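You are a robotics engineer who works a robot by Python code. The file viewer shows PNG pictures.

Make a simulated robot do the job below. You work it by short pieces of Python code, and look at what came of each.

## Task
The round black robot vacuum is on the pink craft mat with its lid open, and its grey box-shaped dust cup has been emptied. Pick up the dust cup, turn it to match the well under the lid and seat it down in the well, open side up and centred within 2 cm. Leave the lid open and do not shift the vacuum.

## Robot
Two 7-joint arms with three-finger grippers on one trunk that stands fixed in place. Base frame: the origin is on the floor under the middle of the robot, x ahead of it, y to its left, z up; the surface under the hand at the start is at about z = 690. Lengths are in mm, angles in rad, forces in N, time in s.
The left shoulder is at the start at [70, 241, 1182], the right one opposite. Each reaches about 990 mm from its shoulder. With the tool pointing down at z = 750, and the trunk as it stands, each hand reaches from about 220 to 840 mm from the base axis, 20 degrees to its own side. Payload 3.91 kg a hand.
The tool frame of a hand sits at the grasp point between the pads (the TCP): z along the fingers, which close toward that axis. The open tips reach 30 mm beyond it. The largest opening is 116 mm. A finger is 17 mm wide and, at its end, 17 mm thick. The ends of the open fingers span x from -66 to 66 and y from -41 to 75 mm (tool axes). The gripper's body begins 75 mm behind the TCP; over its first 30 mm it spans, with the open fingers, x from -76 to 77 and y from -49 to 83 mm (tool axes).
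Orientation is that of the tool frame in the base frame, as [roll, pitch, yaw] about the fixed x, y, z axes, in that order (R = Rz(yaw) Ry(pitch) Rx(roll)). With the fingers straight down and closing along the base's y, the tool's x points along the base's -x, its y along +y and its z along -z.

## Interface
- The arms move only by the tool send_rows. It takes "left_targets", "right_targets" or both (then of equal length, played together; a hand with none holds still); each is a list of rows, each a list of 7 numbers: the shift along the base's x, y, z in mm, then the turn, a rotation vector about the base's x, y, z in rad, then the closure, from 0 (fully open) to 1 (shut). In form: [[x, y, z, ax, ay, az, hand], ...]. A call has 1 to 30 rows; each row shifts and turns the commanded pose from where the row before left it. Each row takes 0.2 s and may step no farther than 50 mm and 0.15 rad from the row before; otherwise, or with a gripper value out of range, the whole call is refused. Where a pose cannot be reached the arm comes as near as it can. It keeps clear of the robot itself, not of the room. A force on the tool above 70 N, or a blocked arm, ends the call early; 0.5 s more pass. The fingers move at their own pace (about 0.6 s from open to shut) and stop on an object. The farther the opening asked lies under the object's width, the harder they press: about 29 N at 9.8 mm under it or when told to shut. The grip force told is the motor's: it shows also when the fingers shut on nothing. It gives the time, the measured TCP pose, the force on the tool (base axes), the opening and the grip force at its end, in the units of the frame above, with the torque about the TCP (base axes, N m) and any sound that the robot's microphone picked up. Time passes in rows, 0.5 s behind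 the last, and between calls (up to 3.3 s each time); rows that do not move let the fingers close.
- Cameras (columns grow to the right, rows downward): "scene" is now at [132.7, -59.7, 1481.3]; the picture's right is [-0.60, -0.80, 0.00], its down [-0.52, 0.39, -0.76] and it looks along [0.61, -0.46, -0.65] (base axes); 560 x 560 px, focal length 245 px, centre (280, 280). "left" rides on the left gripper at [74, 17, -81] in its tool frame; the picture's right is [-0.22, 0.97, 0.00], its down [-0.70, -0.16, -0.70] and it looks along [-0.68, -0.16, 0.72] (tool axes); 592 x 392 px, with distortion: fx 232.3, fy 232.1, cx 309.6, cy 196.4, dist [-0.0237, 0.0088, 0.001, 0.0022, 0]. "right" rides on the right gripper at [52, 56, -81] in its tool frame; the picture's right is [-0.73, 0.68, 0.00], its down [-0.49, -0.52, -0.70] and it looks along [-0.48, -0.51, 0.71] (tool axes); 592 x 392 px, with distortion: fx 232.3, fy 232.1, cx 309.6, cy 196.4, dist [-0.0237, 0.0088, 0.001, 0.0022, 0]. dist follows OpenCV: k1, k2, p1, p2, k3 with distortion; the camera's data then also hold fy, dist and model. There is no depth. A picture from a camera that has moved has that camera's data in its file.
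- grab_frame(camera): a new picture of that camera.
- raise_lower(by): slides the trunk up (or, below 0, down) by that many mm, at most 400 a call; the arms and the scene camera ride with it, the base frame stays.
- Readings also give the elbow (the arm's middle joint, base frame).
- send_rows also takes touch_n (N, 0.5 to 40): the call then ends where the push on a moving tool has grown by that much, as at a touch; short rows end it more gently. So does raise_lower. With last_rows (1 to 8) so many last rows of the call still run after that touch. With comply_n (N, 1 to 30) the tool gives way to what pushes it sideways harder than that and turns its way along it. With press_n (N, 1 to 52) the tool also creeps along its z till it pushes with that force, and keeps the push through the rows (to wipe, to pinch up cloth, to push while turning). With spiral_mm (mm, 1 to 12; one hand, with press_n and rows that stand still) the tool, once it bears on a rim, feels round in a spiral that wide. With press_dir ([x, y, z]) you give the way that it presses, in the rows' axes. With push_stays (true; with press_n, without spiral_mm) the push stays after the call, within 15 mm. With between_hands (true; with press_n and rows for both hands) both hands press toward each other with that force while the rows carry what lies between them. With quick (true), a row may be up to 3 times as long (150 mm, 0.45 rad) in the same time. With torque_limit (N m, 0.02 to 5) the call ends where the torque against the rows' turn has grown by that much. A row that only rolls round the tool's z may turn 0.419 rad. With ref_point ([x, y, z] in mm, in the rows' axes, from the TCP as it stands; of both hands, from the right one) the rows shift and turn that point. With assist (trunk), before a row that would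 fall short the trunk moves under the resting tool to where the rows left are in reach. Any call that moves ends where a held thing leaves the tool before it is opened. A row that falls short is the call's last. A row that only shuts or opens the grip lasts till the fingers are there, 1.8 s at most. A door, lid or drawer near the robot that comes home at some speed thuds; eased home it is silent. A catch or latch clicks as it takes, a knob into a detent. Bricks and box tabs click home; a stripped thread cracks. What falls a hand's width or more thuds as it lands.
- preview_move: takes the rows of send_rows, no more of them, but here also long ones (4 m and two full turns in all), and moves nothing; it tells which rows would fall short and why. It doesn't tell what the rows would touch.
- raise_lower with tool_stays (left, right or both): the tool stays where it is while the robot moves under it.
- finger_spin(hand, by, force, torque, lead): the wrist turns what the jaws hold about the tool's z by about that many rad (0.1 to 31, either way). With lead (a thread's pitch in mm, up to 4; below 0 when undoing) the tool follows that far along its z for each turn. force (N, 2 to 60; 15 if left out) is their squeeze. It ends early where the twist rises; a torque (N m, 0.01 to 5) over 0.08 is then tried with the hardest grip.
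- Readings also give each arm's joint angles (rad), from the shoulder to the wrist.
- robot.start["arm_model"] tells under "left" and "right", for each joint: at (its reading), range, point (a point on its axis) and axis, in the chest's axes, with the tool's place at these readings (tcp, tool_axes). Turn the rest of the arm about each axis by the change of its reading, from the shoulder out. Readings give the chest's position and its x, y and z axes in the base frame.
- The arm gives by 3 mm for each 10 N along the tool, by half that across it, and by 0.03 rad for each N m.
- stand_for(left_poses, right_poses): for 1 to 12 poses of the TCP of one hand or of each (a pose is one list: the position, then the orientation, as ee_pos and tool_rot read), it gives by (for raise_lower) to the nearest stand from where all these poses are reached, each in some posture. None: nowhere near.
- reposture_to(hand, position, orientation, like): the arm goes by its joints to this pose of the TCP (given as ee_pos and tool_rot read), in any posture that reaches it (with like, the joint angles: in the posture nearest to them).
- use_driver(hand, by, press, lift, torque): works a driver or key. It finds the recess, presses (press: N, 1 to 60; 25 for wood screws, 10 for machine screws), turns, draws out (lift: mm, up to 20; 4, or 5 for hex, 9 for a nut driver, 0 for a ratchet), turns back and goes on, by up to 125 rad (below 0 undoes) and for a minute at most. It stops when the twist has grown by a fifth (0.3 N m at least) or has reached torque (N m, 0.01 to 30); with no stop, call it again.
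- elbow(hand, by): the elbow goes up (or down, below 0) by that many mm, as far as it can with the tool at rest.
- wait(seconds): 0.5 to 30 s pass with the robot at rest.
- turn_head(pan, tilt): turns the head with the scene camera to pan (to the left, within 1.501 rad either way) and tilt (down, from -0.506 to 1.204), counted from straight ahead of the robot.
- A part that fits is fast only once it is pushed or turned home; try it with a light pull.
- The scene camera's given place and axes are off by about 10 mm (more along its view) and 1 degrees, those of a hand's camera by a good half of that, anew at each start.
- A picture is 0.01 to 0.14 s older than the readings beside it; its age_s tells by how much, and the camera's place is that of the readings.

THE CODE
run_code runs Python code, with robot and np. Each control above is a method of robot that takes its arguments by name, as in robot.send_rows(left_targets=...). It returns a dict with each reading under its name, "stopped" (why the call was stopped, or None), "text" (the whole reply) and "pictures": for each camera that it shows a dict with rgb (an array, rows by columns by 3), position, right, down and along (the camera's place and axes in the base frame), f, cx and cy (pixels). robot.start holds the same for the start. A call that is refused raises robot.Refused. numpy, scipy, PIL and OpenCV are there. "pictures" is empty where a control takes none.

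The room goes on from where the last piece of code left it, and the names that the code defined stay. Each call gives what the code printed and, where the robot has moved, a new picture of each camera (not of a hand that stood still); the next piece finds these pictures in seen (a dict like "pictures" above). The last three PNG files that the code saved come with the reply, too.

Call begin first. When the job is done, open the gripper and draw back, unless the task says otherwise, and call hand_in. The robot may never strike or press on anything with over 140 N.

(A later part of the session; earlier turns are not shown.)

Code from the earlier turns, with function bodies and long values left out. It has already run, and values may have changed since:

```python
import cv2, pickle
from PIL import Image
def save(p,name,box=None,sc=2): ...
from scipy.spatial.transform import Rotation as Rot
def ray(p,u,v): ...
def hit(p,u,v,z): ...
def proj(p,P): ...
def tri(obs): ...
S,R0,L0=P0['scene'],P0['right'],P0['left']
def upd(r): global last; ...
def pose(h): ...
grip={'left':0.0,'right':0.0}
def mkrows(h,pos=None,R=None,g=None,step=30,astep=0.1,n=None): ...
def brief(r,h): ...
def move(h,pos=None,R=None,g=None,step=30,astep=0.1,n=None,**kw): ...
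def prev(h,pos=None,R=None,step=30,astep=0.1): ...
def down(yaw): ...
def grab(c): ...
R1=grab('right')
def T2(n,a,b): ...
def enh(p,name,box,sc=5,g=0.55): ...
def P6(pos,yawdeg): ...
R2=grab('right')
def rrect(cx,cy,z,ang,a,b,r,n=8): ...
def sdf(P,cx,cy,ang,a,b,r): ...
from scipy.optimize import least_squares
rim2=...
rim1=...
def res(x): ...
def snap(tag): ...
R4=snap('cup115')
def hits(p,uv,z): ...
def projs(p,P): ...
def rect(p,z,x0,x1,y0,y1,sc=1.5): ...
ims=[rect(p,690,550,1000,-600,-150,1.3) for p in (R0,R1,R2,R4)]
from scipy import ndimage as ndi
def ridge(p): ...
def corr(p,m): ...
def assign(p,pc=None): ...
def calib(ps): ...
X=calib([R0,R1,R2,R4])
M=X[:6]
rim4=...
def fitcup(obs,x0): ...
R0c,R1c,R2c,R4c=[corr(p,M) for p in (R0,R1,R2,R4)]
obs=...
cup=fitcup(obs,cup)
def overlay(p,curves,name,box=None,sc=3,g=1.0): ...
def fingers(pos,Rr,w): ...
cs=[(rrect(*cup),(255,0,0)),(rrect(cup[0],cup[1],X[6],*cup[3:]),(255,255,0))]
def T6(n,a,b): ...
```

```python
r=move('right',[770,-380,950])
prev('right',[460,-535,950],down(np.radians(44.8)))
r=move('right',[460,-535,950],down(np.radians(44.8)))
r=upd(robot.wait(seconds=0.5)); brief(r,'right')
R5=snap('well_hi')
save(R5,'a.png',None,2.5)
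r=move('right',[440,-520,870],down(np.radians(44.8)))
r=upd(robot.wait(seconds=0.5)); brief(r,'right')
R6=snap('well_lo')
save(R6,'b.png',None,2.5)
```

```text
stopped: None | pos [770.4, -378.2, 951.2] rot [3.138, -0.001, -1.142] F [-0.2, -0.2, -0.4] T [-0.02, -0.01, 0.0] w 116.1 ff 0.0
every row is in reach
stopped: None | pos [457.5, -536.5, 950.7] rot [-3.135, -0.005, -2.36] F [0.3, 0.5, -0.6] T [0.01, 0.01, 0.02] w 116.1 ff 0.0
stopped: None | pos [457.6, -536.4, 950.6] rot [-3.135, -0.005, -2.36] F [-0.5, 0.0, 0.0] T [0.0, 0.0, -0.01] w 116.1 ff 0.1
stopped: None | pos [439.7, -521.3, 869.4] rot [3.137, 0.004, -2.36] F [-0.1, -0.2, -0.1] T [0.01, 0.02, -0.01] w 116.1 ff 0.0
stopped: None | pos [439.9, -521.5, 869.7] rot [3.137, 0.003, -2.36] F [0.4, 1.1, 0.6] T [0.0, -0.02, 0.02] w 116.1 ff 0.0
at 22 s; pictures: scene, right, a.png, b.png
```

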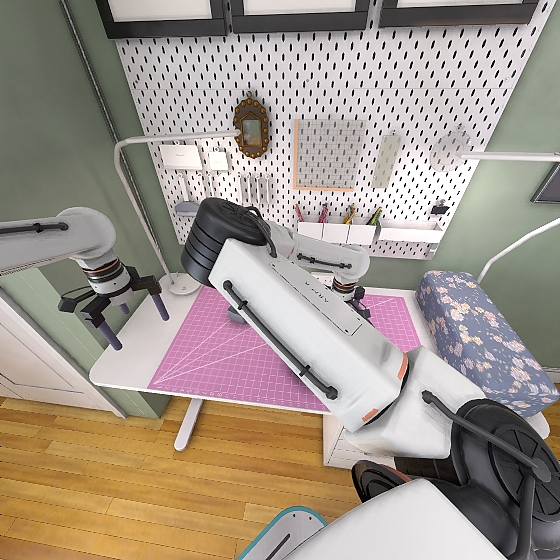

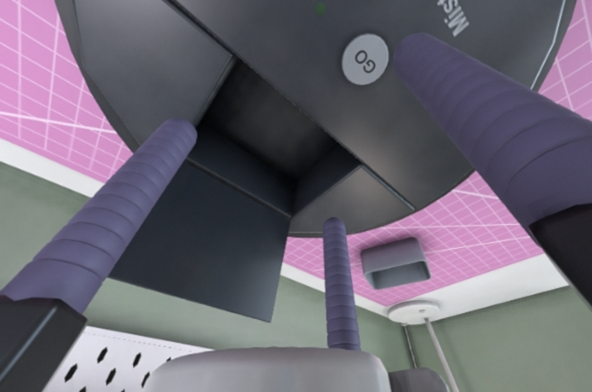

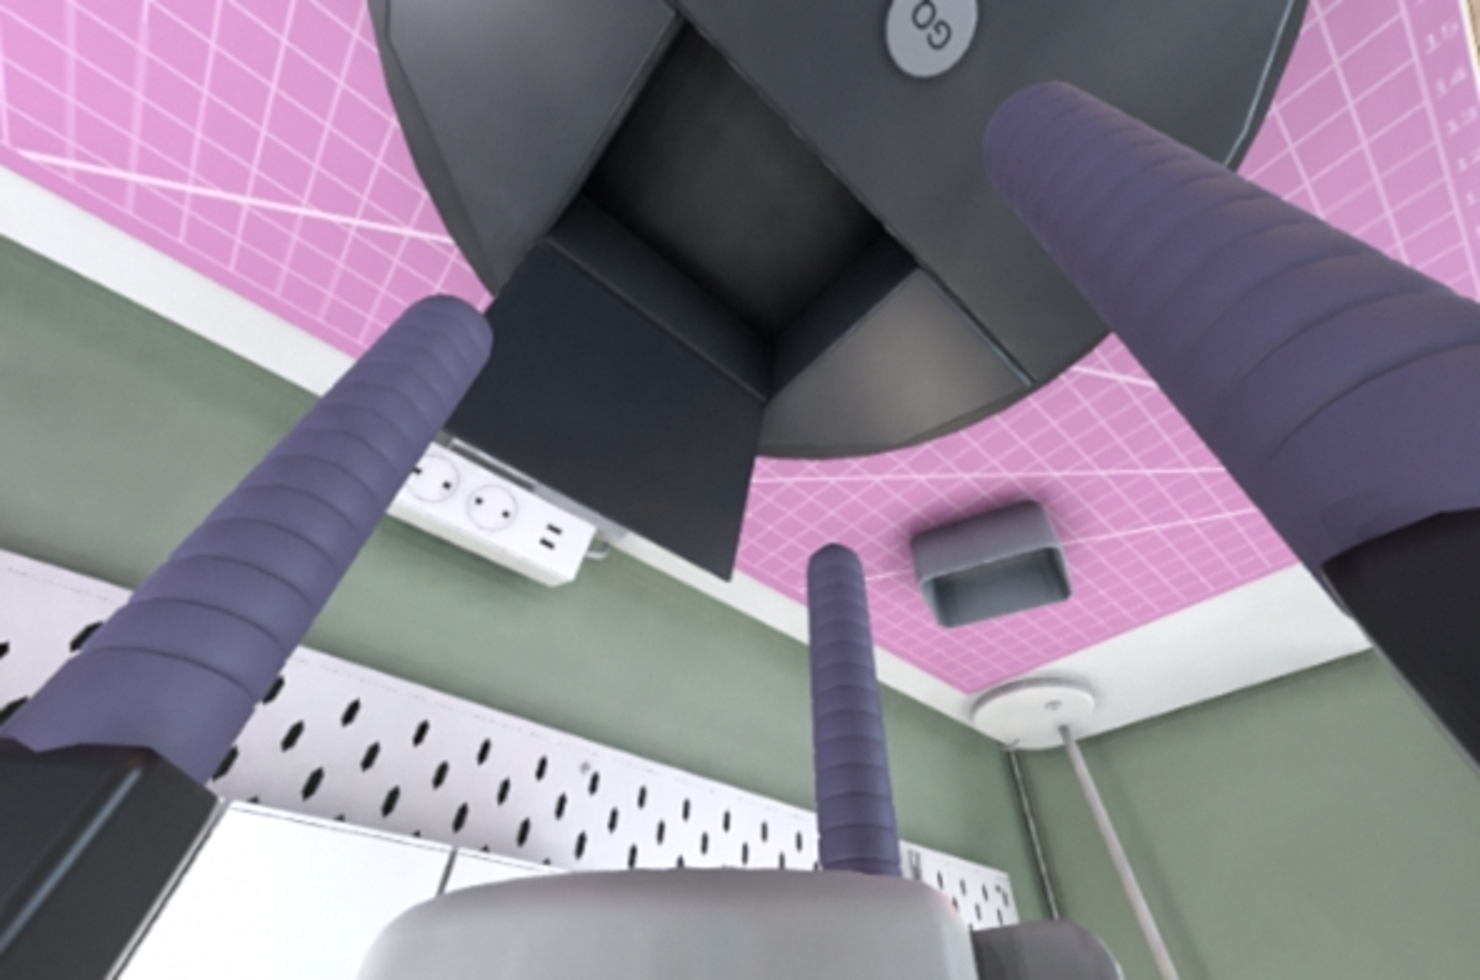

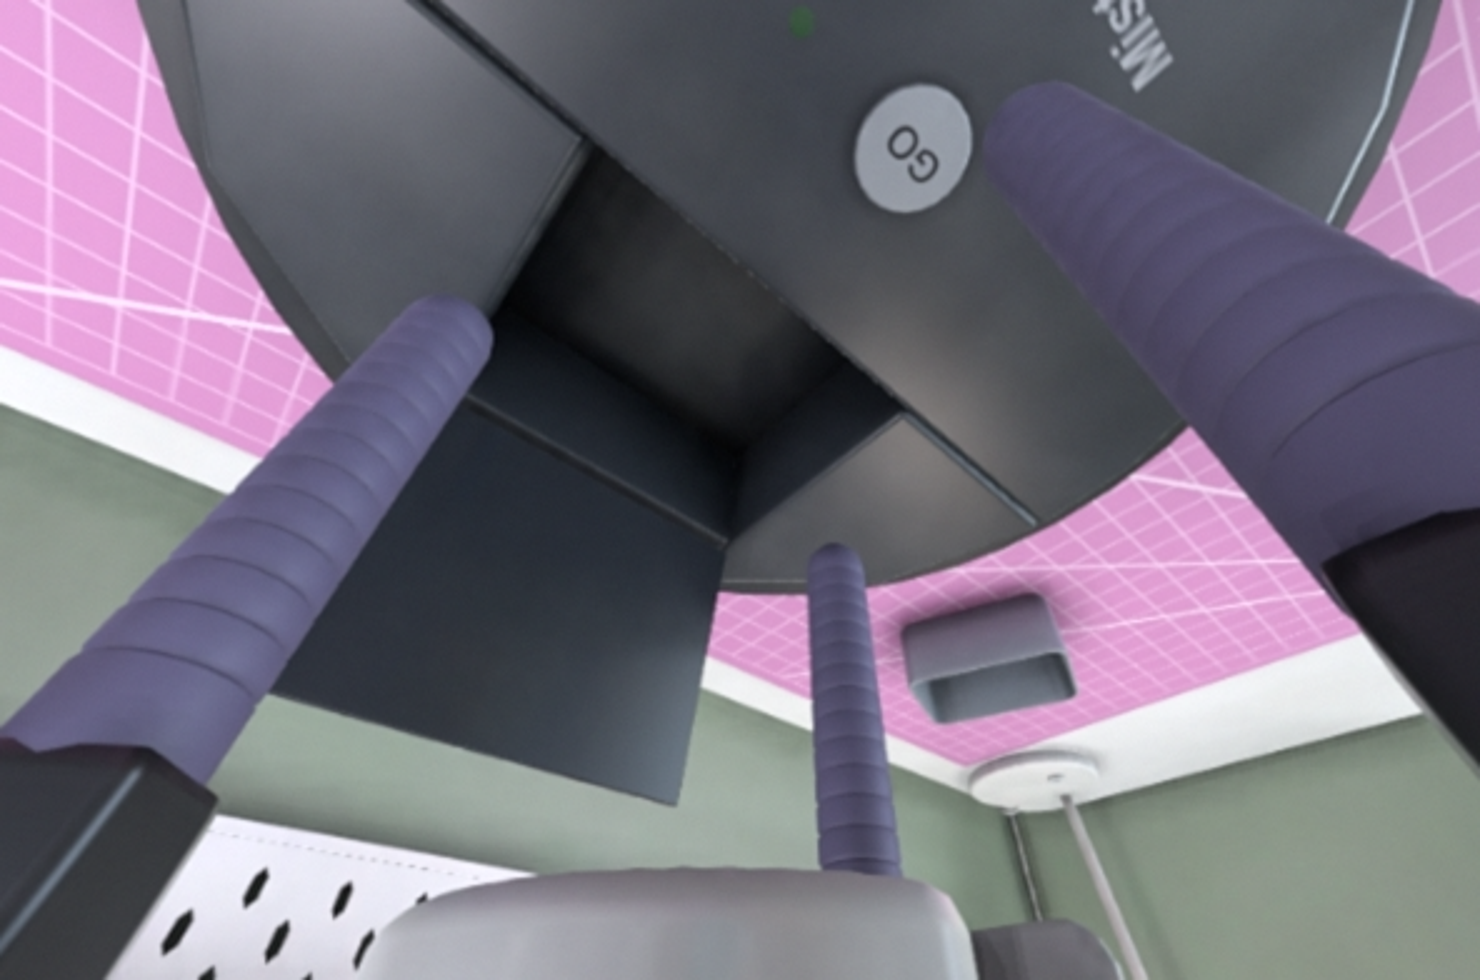

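```python
R5c,R6c=corr(R5,M),corr(R6,M)
def o0(u,v): return (R0c,240+u/6-.5,130+v/6-.5)
def o1(u,v): return (R1c,150+u/6-.5,130+v/6-.5)
def o5(u,v): return (R5c,u/2.5-.5,v/2.5-.5)
def o6(u,v): return (R6c,u/2.5-.5,v/2.5-.5)
W={}
for n,ob in dict(nearL=[o0(692,152),o1(617,127),o5(919,267),o6(903,412)],nearR=[o0(166,174),o5(678,12),o6(590,142)],
  hingeL=[o0(662,440),o1(684,412),o5(765,402),o6(726,543)],hingeR=[o0(229,452),o1(262,424),o5(545,240),o6(467,398)],
  floorL=[o0(638,312),o5(772,337),o6(741,447)],floorR=[o0(243,318),o1(315,290),o5(584,194),o6(506,305)],
  lidL=[o0(703,795),o1(640,762),o5(730,581),o6(677,805)],lidR=[o0(194,802),o1(146,770)],
  GO=[(R0c,773/2.5-.5,308/2.5-.5),(R1c,485/2.5-.5,295/2.5-.5),o6(913,148),o5(932,25)]).items():
    W[n],e=tri(ob); print(n,W[n],e)
for a,b in (('nearR','nearL'),('hingeR','hingeL'),('floorR','floorL'),('lidR','lidL')):
    d=W[b]-W[a]; print(a,b,np.linalg.norm(d[:2]),np.degrees(np.arctan2(d[1],d[0])))
wa=np.radians(44.8); ex=np.array([np.cos(wa),np.sin(wa),0]); ey=np.array([np.sin(wa),-np.cos(wa),0]) # ey toward lid
wc=(W['nearL']+W['nearR']+W['floorL']+W['floorR'])/4; print(wc)
for n in W: print(n,round((W[n]-wc)@ex,1),round((W[n]-wc)@ey,1),round(W[n][2],1))
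cs=[(rrect(wc[0],wc[1],775,wa,130,100,0.1),(255,0,0)),(rrect(wc[0],wc[1],721,wa,130,100,0.1),(255,255,0))]
overlay(R5c,cs,'a.png',(160,0,400,240),4,0.55);overlay(R6c,cs,'b.png',(160,30,400,270),4,0.55);overlay(R0c,cs,'c.png',(240,130,390,280),6,0.55)
```

```text
nearL [ 497.585 -475.727  775.209] [1.5, 0.9, 0.6, 0.3]
nearR [ 403.297 -568.049  775.499] [1.2, 0.7, 1.4]
hingeL [ 568.373 -549.053  775.522] [0.9, 0.6, 0.4, 0.4]
hingeR [ 474.496 -633.417  782.666] [2.8, 0.9, 3.3, 5.1]
floorL [ 561.785 -545.452  719.782] [3.4, 0.7, 3.5]
floorR [ 471.852 -634.494  722.955] [1.7, 2.3, 3.3, 0.9]
lidL [ 582.014 -562.133  883.034] [0.4, 0.4, 0.6, 1.2]
lidR [ 488.904 -655.558  882.569] [0.4, 0.4]
GO [ 410.073 -482.065  778.502] [0.9, 0.5, 0.4, 1.4]
nearR nearL 131.9612953469999 44.39620336642055
hingeR hingeL 126.21505768950249 41.94507615410341
floorR floorL 126.55557542895367 44.7145720588341
lidR lidL 131.89997864501564 45.09701367153803
[ 483.63  -555.93   748.361]
nearL 66.4 -47.1 775.2
nearR -65.5 -48.0 775.5
hingeL 65.0 54.8 775.5
hingeR -61.1 48.5 782.7
floorL 62.8 47.6 719.8
floorR -63.7 47.4 723.0
lidL 65.4 73.7 883.0
lidR -66.5 74.4 882.6
GO -0.1 -104.2 778.5
at 22 s; pictures: a.png, b.png, c.png
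```

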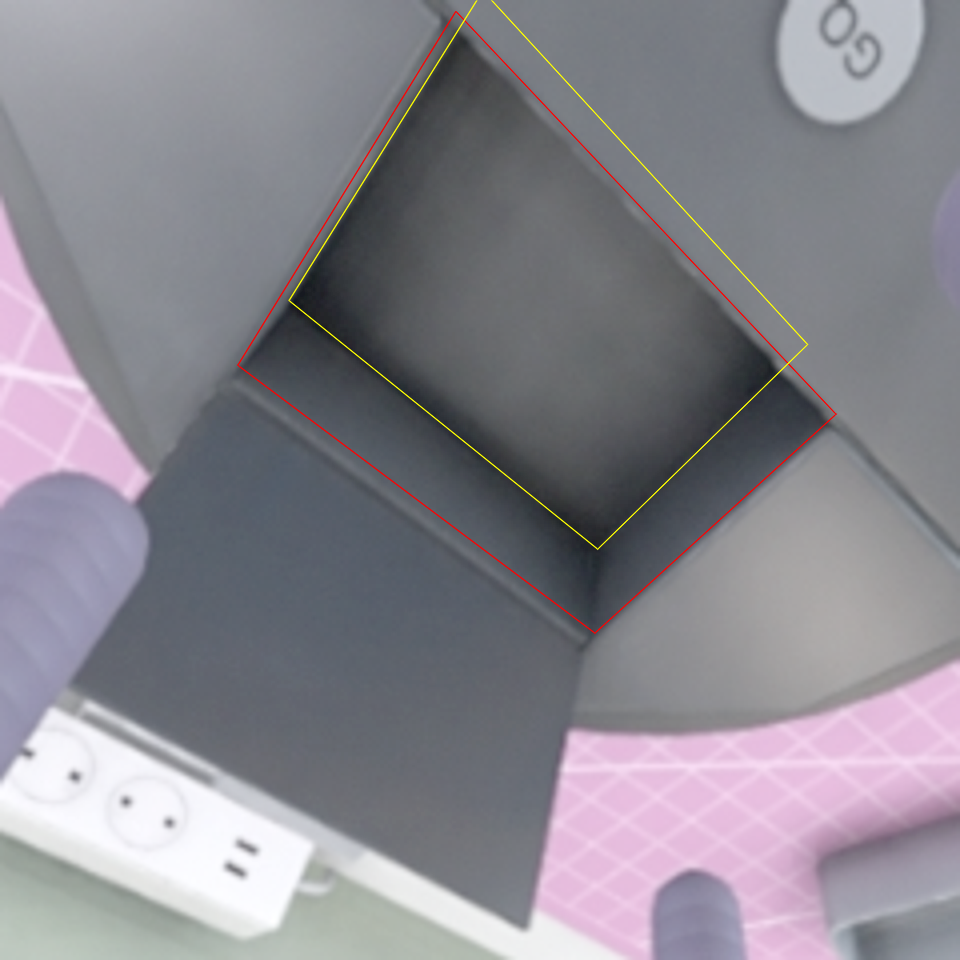

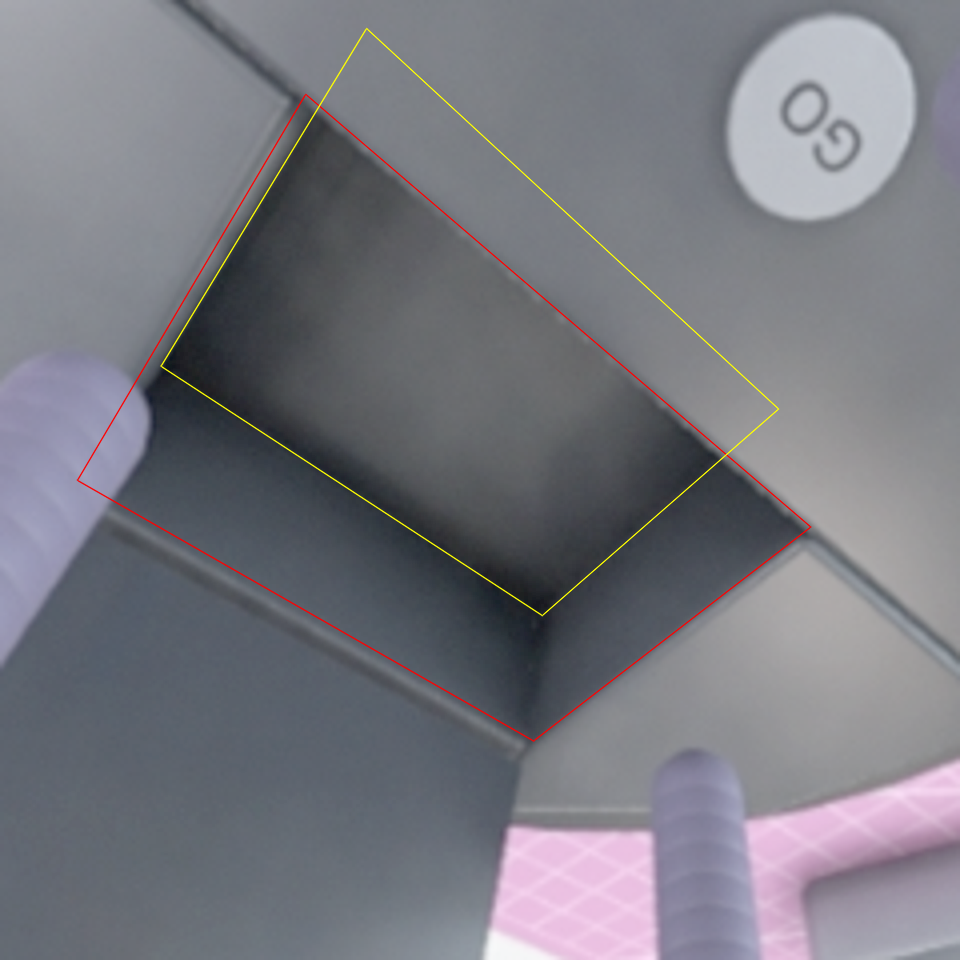

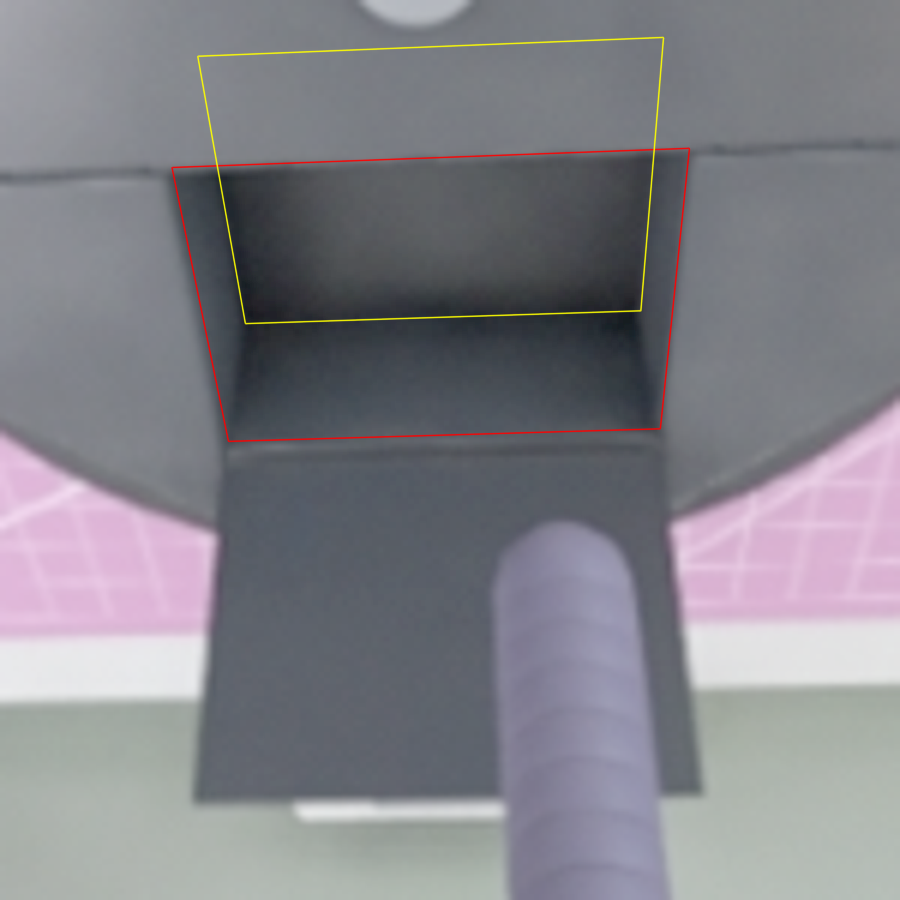

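```python
wc2=wc+1.5*ey
r=move('right',[440,-510,950])
psi=cup[3]+np.pi; Rg=down(psi); ty=Rg.apply([0,1,0]); print(np.degrees(psi),ty)
gp=np.array([cup[0],cup[1],741])-10.3*ty; print(gp)
prev('right',[gp[0]-30,gp[1],930],Rg)
r=move('right',[gp[0]-30,gp[1],930],Rg,g=0.62)
prev('right',gp,Rg)
r=move('right',[gp[0],gp[1],795],Rg,step=20)
r=upd(robot.wait(seconds=0.5)); print(r['text'])
R7=snap('above'); R7c=corr(R7,M)
cs=[(rrect(*cup),(255,0,0))]
overlay(R7c,cs+fingers(R7['tcp'],R7['R'],r['right_gripper_width']),'a.png',None,2.5)
```

```text
stopped: None | pos [439.4, -508.5, 950.6] rot [3.138, 0.003, -2.36] F [-0.4, 0.1, 0.2] T [-0.02, -0.03, -0.01] w 116.1 ff 0.0
114.14605652772555 [-0.913 -0.409  0.   ]
[ 803.744 -364.877  741.   ]
every row is in reach
stopped: None | pos [776.6, -366.2, 929.9] rot [3.14, -0.001, -1.145] F [0.0, 0.2, 0.4] T [-0.01, 0.01, -0.05] w 43.8 ff 0.1
right hand would fall short: row 7 (row 7: the arm is stretched; short by 25.0 mm and 0.0 rad; the last pose is in reach with the trunk moved by -50.0 mm; with assist the robot looks for a place from which the rows are in reach)
stopped: None | pos [804.2, -364.8, 794.3] rot [3.14, 0.004, -1.147] F [0.3, -1.5, -0.3] T [-0.02, 0.02, 0.0] w 43.8 ff 0.1
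t: 28.1
left_ee_pos: [660.1, -14.9, 1030.2]
left_tool_rot: [-3.133, 0.001, 1.747]
left_force: [0.4, 0.8, 0.0]
left_mean force: [-0.12, 0.69, 0.1]
left_ft_torque: [-0.03, -0.05, 0.02]
left_gripper_width: 115.9
left_finger_force: 0.1
left_joint angles: [2.154, 0.101, 0.874, 1.311, -0.379, -1.454, -0.12]
left_elbow: [393.3, 252.8, 1370.8]
right_ee_pos: [804.6, -364.5, 793.7]
right_tool_rot: [3.14, 0.004, -1.154]
right_force: [0.5, 0.1, -0.1]
right_mean force: [-0.07, 0.38, 0.39]
right_ft_torque: [0.0, 0.02, 0.01]
right_gripper_width: 43.8
right_finger_force: 0.0
right_joint angles: [1.466, -0.017, -1.031, 0.414, -2.47, 1.499, 0.365]
right_elbow: [433.8, -261.8, 1128.0]
trunk travel left (down, up): [-719.0, 121.0]
chest position: [6.5, -1.6, 1182.2]
chest axes: [[1.0, 0.0, -0.0053], [0.0, 1.0, 0.0006], [0.0053, -0.0006, 1.0]]
head pan, tilt: [-0.649, 0.7]
at 28 s; pictures: scene, right, a.png
```

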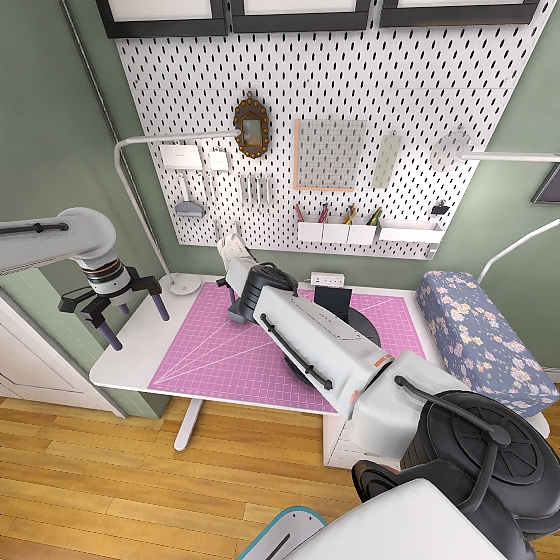

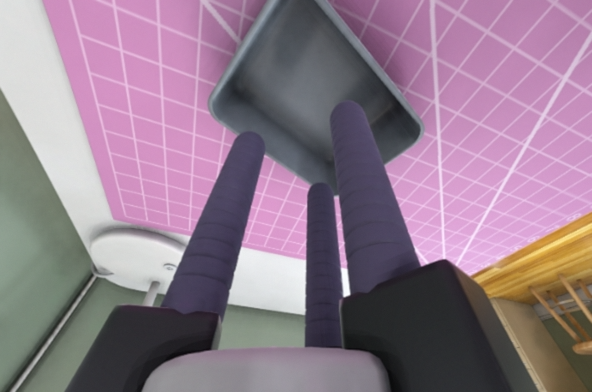

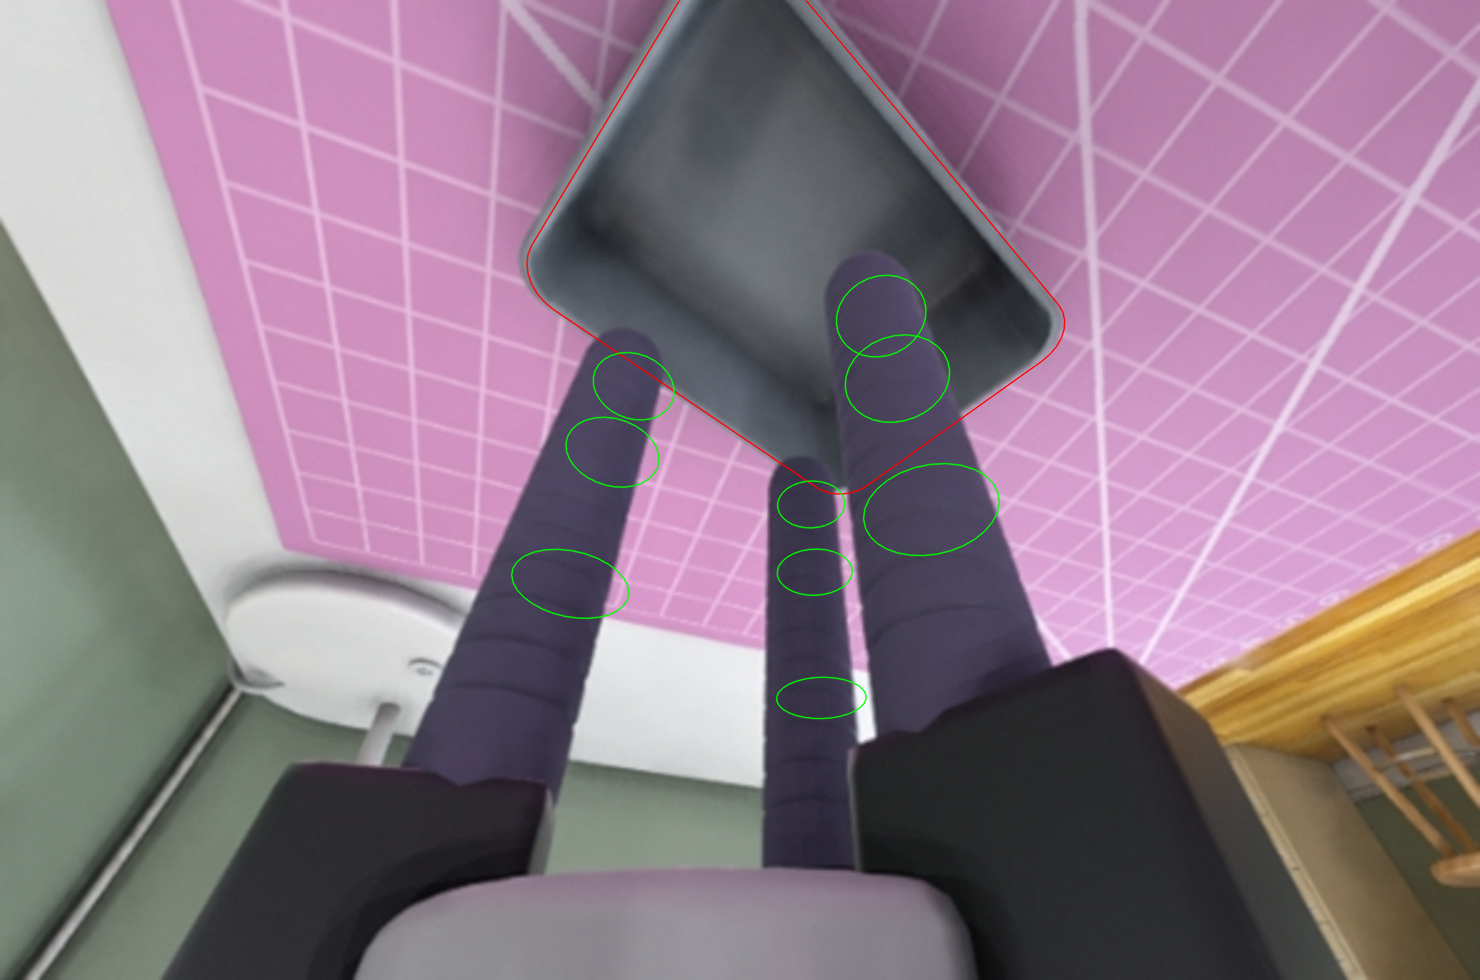

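```python
r=upd(robot.raise_lower(by=-130,tool_stays='both')); print(r['text'])
prev('right',gp,Rg,step=10);
```

```text
t: 31.4
left_ee_pos: [660.0, -15.1, 1030.2]
left_tool_rot: [-3.133, 0.001, 1.747]
left_force: [0.3, -0.8, -0.3]
left_ft_torque: [-0.02, 0.01, 0.02]
left_gripper_width: 115.9
left_finger_force: 0.1
left_joint angles: [2.281, 0.086, 0.935, 1.166, -0.162, -1.747, -0.07]
left_elbow: [365.6, 247.2, 1281.1]
right_ee_pos: [803.3, -364.6, 795.0]
right_tool_rot: [3.14, 0.004, -1.155]
right_force: [0.2, -0.1, -0.6]
right_ft_torque: [0.0, -0.02, 0.03]
right_gripper_width: 43.8
right_finger_force: 0.0
right_joint angles: [1.707, -0.129, -1.035, 0.674, -2.555, 1.637, 0.208]
right_elbow: [436.9, -220.7, 1087.2]
trunk travel left (down, up): [-589.0, 251.0]
chest position: [5.7, -0.8, 1053.0]
chest axes: [[1.0, 0.0, -0.0054], [0.0, 1.0, 0.0008], [0.0054, -0.0008, 1.0]]
head pan, tilt: [-0.649, 0.7]
every row is in reach
at 31 s; pictures: scene
```

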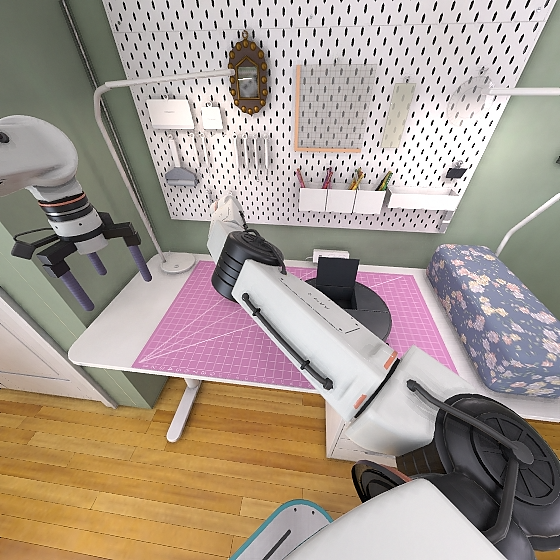

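```python
r=move('right',gp,Rg,step=6,touch_n=4)
r=upd(robot.wait(seconds=0.5)); brief(r,'right')
R8=snap('in'); R8c=corr(R8,M); L8=grab('left')
overlay(R8c,[(rrect(*cup),(255,0,0))],'a.png',None,2.5)
enh(L8,'b.png',(310,150,450,310),6,0.9)
```

```text
stopped: None | pos [802.5, -364.2, 740.2] rot [-3.14, -0.002, -1.146] F [-0.5, 0.9, 0.5] T [-0.01, 0.02, 0.0] w 43.8 ff 0.1
stopped: None | pos [802.5, -364.0, 740.3] rot [-3.14, -0.002, -1.146] F [-0.1, 0.2, 0.8] T [-0.01, 0.0, 0.01] w 43.8 ff 0.0
at 35 s; pictures: scene, right, a.png, b.png
```

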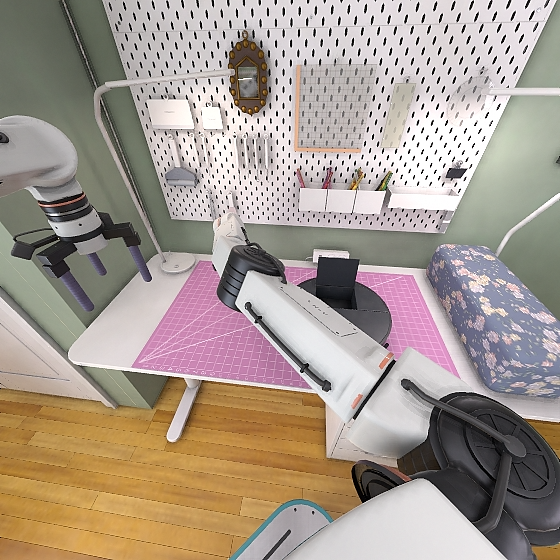

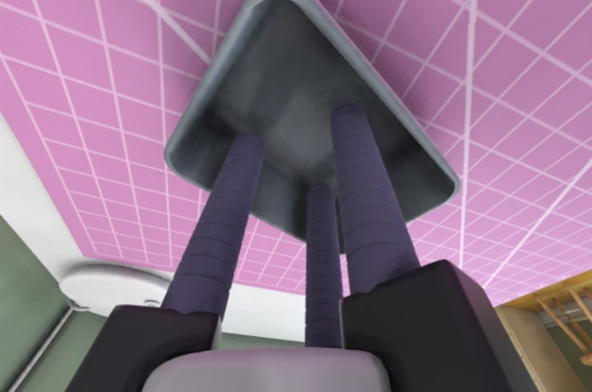

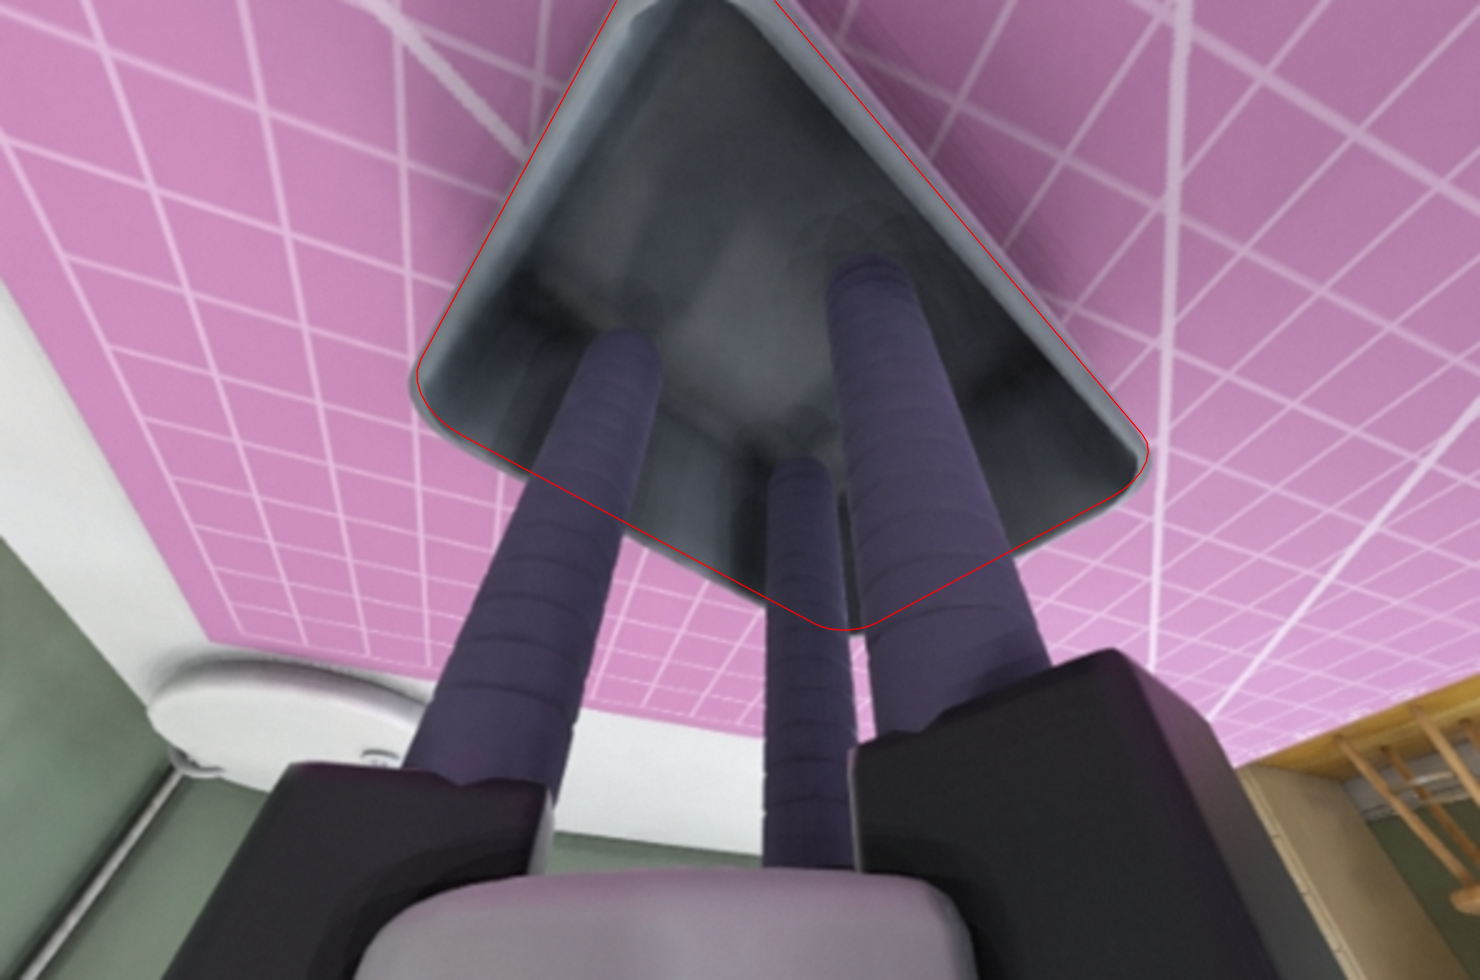

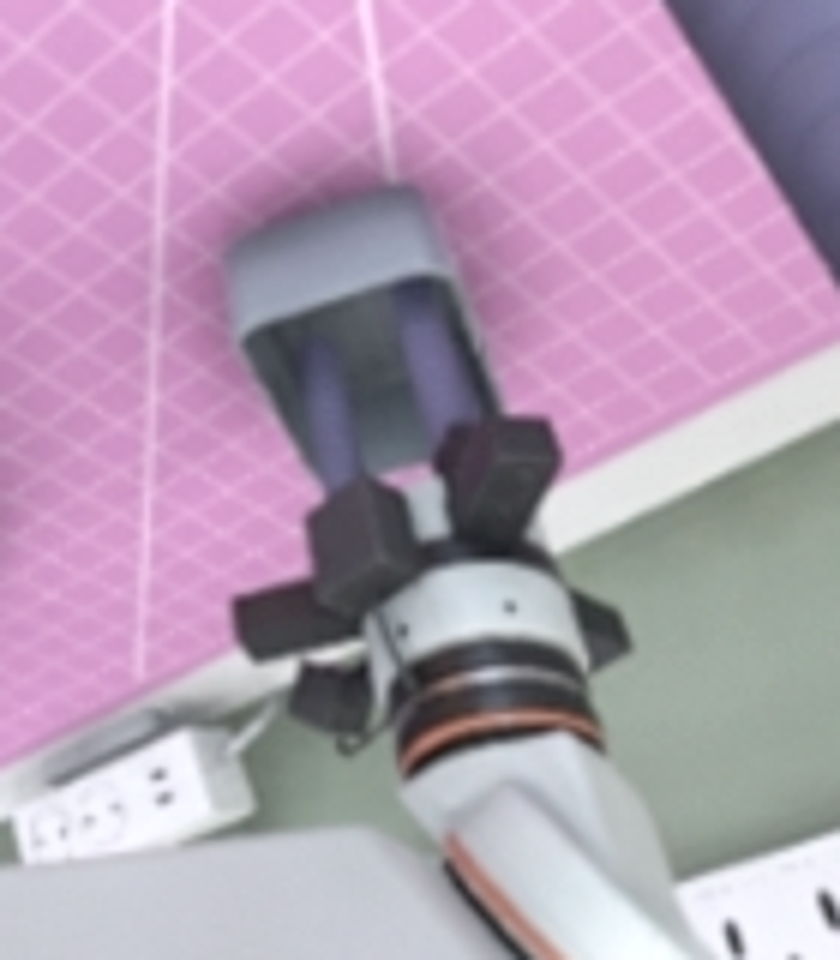

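```python
def setw(w,n=3):
    g=float(1-w/116); grip['right']=g
    r=upd(robot.send_rows(right_targets=[[0,0,0,0,0,0,g]]*n)); print('ask',w,end=' '); brief(r,'right'); return r
for w in (56,62,66,70,74):
    r=setw(w)
    if abs(r['right_finger_force'])>15: break
print(r['text'])
R9=snap('grip'); R9c=corr(R9,M)
overlay(R9c,[(rrect(*cup),(255,0,0))],'a.png',None,2.5)
```

```text
ask 56 stopped: None | pos [802.3, -364.3, 740.7] rot [-3.14, -0.002, -1.146] F [0.5, -0.2, 0.2] T [0.01, -0.02, -0.03] w 55.5 ff 0.0
ask 62 stopped: None | pos [802.5, -364.8, 741.2] rot [3.141, -0.001, -1.146] F [0.3, -0.4, 0.5] T [0.0, 0.01, 0.03] w 61.6 ff 0.1
ask 66 stopped: None | pos [802.0, -365.0, 740.7] rot [-3.14, -0.008, -1.146] F [0.7, 0.2, 0.3] T [0.02, -0.05, -0.03] w 65.6 ff 0.0
ask 70 stopped: None | pos [802.3, -364.6, 740.9] rot [3.141, -0.004, -1.146] F [0.4, -0.4, -0.6] T [-0.03, -0.01, 0.0] w 67.5 ff 0.0
ask 74 stopped: None | pos [802.0, -365.0, 741.1] rot [3.141, -0.002, -1.146] F [-0.4, -0.9, -0.3] T [0.01, -0.02, -0.04] w 68.0 ff 0.1
t: 44.6
left_ee_pos: [660.0, -14.9, 1029.9]
left_tool_rot: [-3.133, 0.001, 1.747]
left_force: [0.5, 0.3, 0.8]
left_mean force: [0.06, 0.11, 0.0]
left_ft_torque: [-0.01, 0.0, 0.04]
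left_gripper_width: 115.9
left_finger_force: 0.0
left_joint angles: [2.281, 0.087, 0.935, 1.168, -0.162, -1.747, -0.07]
left_elbow: [365.6, 247.2, 1281.1]
right_ee_pos: [802.0, -365.0, 741.1]
right_tool_rot: [3.141, -0.002, -1.146]
right_force: [-0.4, -0.9, -0.3]
right_mean force: [-0.1, 0.03, -0.58]
right_ft_torque: [0.01, -0.02, -0.04]
right_gripper_width: 68.0
right_finger_force: 0.1
right_joint angles: [1.63, -0.119, -1.028, 0.648, -2.503, 1.546, 0.246]
right_elbow: [442.3, -224.3, 1060.5]
right joints allow a turn about the tool's z of: [2.793, -3.316]
trunk travel left (down, up): [-589.0, 251.0]
chest position: [5.7, -0.7, 1053.0]
chest axes: [[1.0, 0.0, -0.0054], [0.0, 1.0, 0.0008], [0.0054, -0.0008, 1.0]]
head pan, tilt: [-0.649, 0.7]
at 45 s; pictures: scene, right, a.png
```

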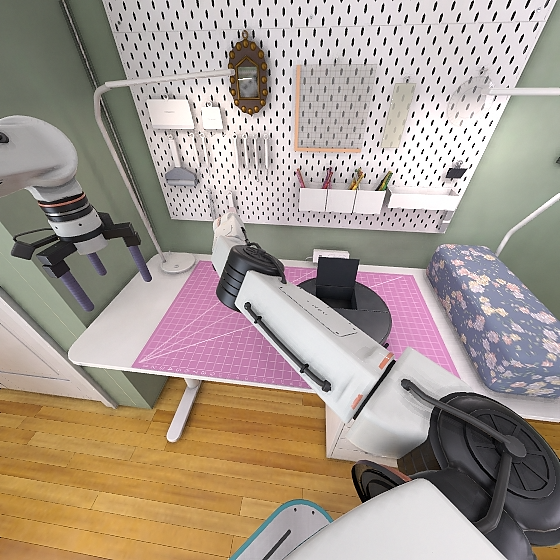

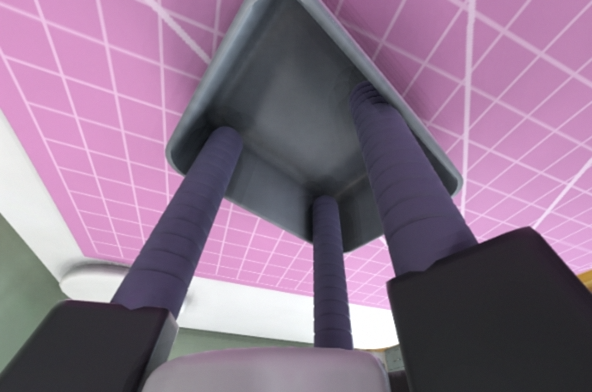

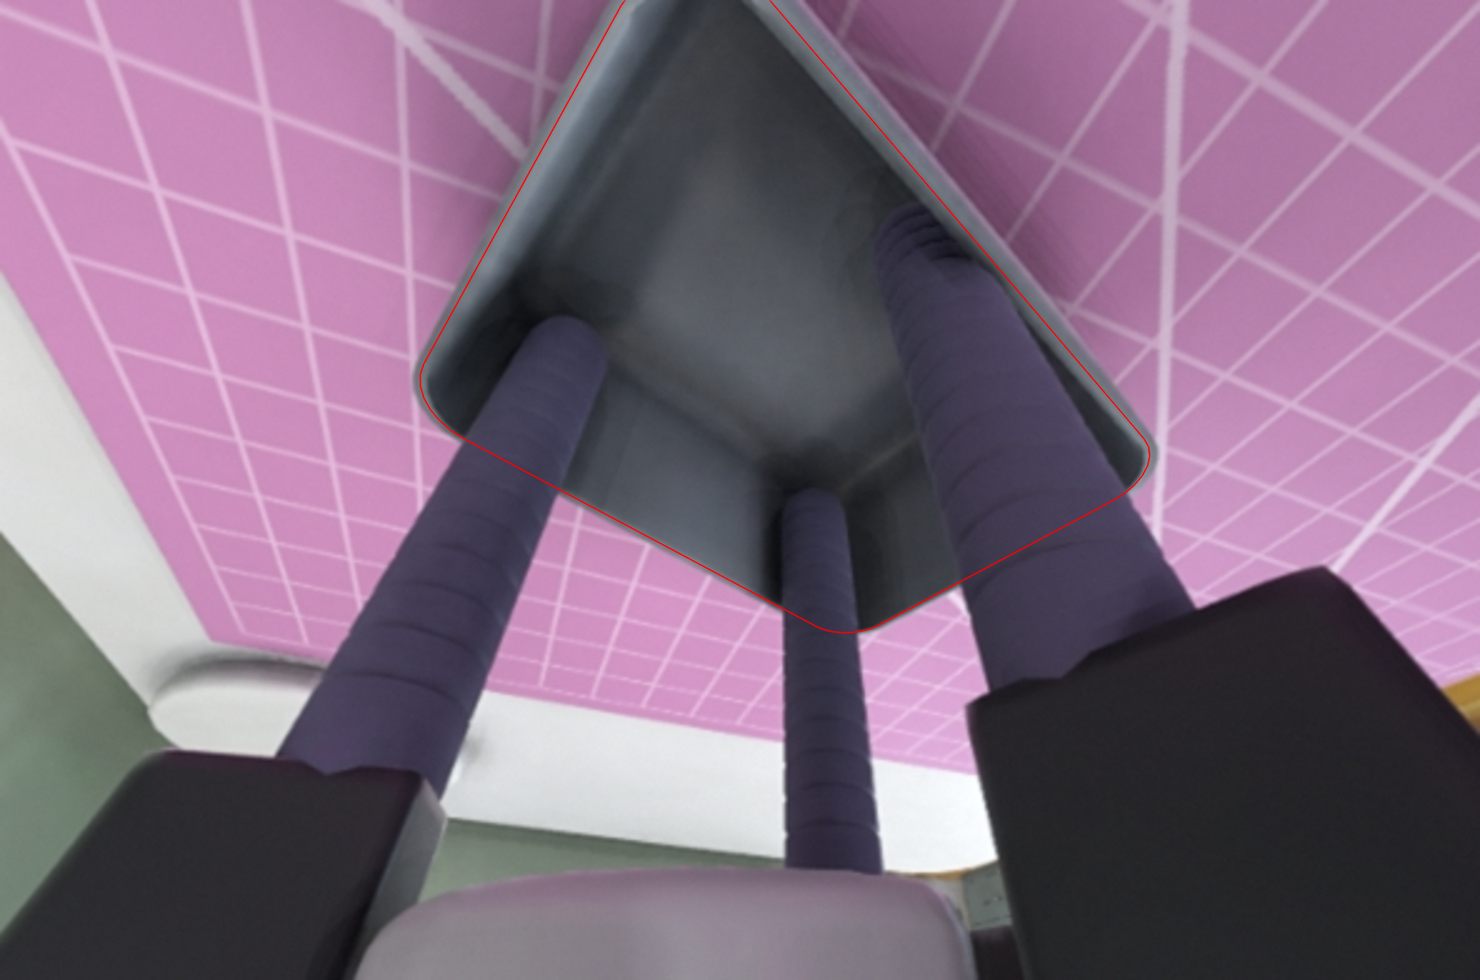

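```python
r=setw(77)
r=upd(robot.wait(seconds=1.0)); print('F0',r['right_mean force'])
Ra=snap('pre')
p0,_=pose('right')
r=move('right',p0+[0,0,8],None,step=2)
r=upd(robot.wait(seconds=2.0)); print('F1',r['right_mean force']); brief(r,'right')
Rb=snap('lift8'); Lb=grab('left')
im=np.vstack([Ra['rgb'][:300,120:520],Rb['rgb'][:300,120:520]]); Image.fromarray(im).resize((1000,1500),Image.BICUBIC).save('a.png')
enh(Lb,'b.png',(310,150,450,310),6,0.9)
```

```text
ask 77 stopped: None | pos [802.5, -364.6, 740.9] rot [3.141, -0.004, -1.146] F [0.5, 0.3, 0.5] T [-0.05, -0.09, 0.01] w 68.5 ff 0.0
F0 [0.28, 0.1, 1.25]
stopped: None | pos [801.2, -364.3, 749.0] rot [3.139, -0.002, -1.146] F [0.3, 0.8, -0.3] T [-0.01, 0.0, -0.02] w 68.5 ff 0.0
F1 [-0.08, -0.1, -0.65]
stopped: None | pos [801.7, -363.8, 749.1] rot [3.139, -0.002, -1.146] F [-0.6, 0.5, -0.3] T [0.01, 0.02, -0.02] w 68.5 ff 0.0
at 55 s; pictures: scene, right, a.png, b.png
```

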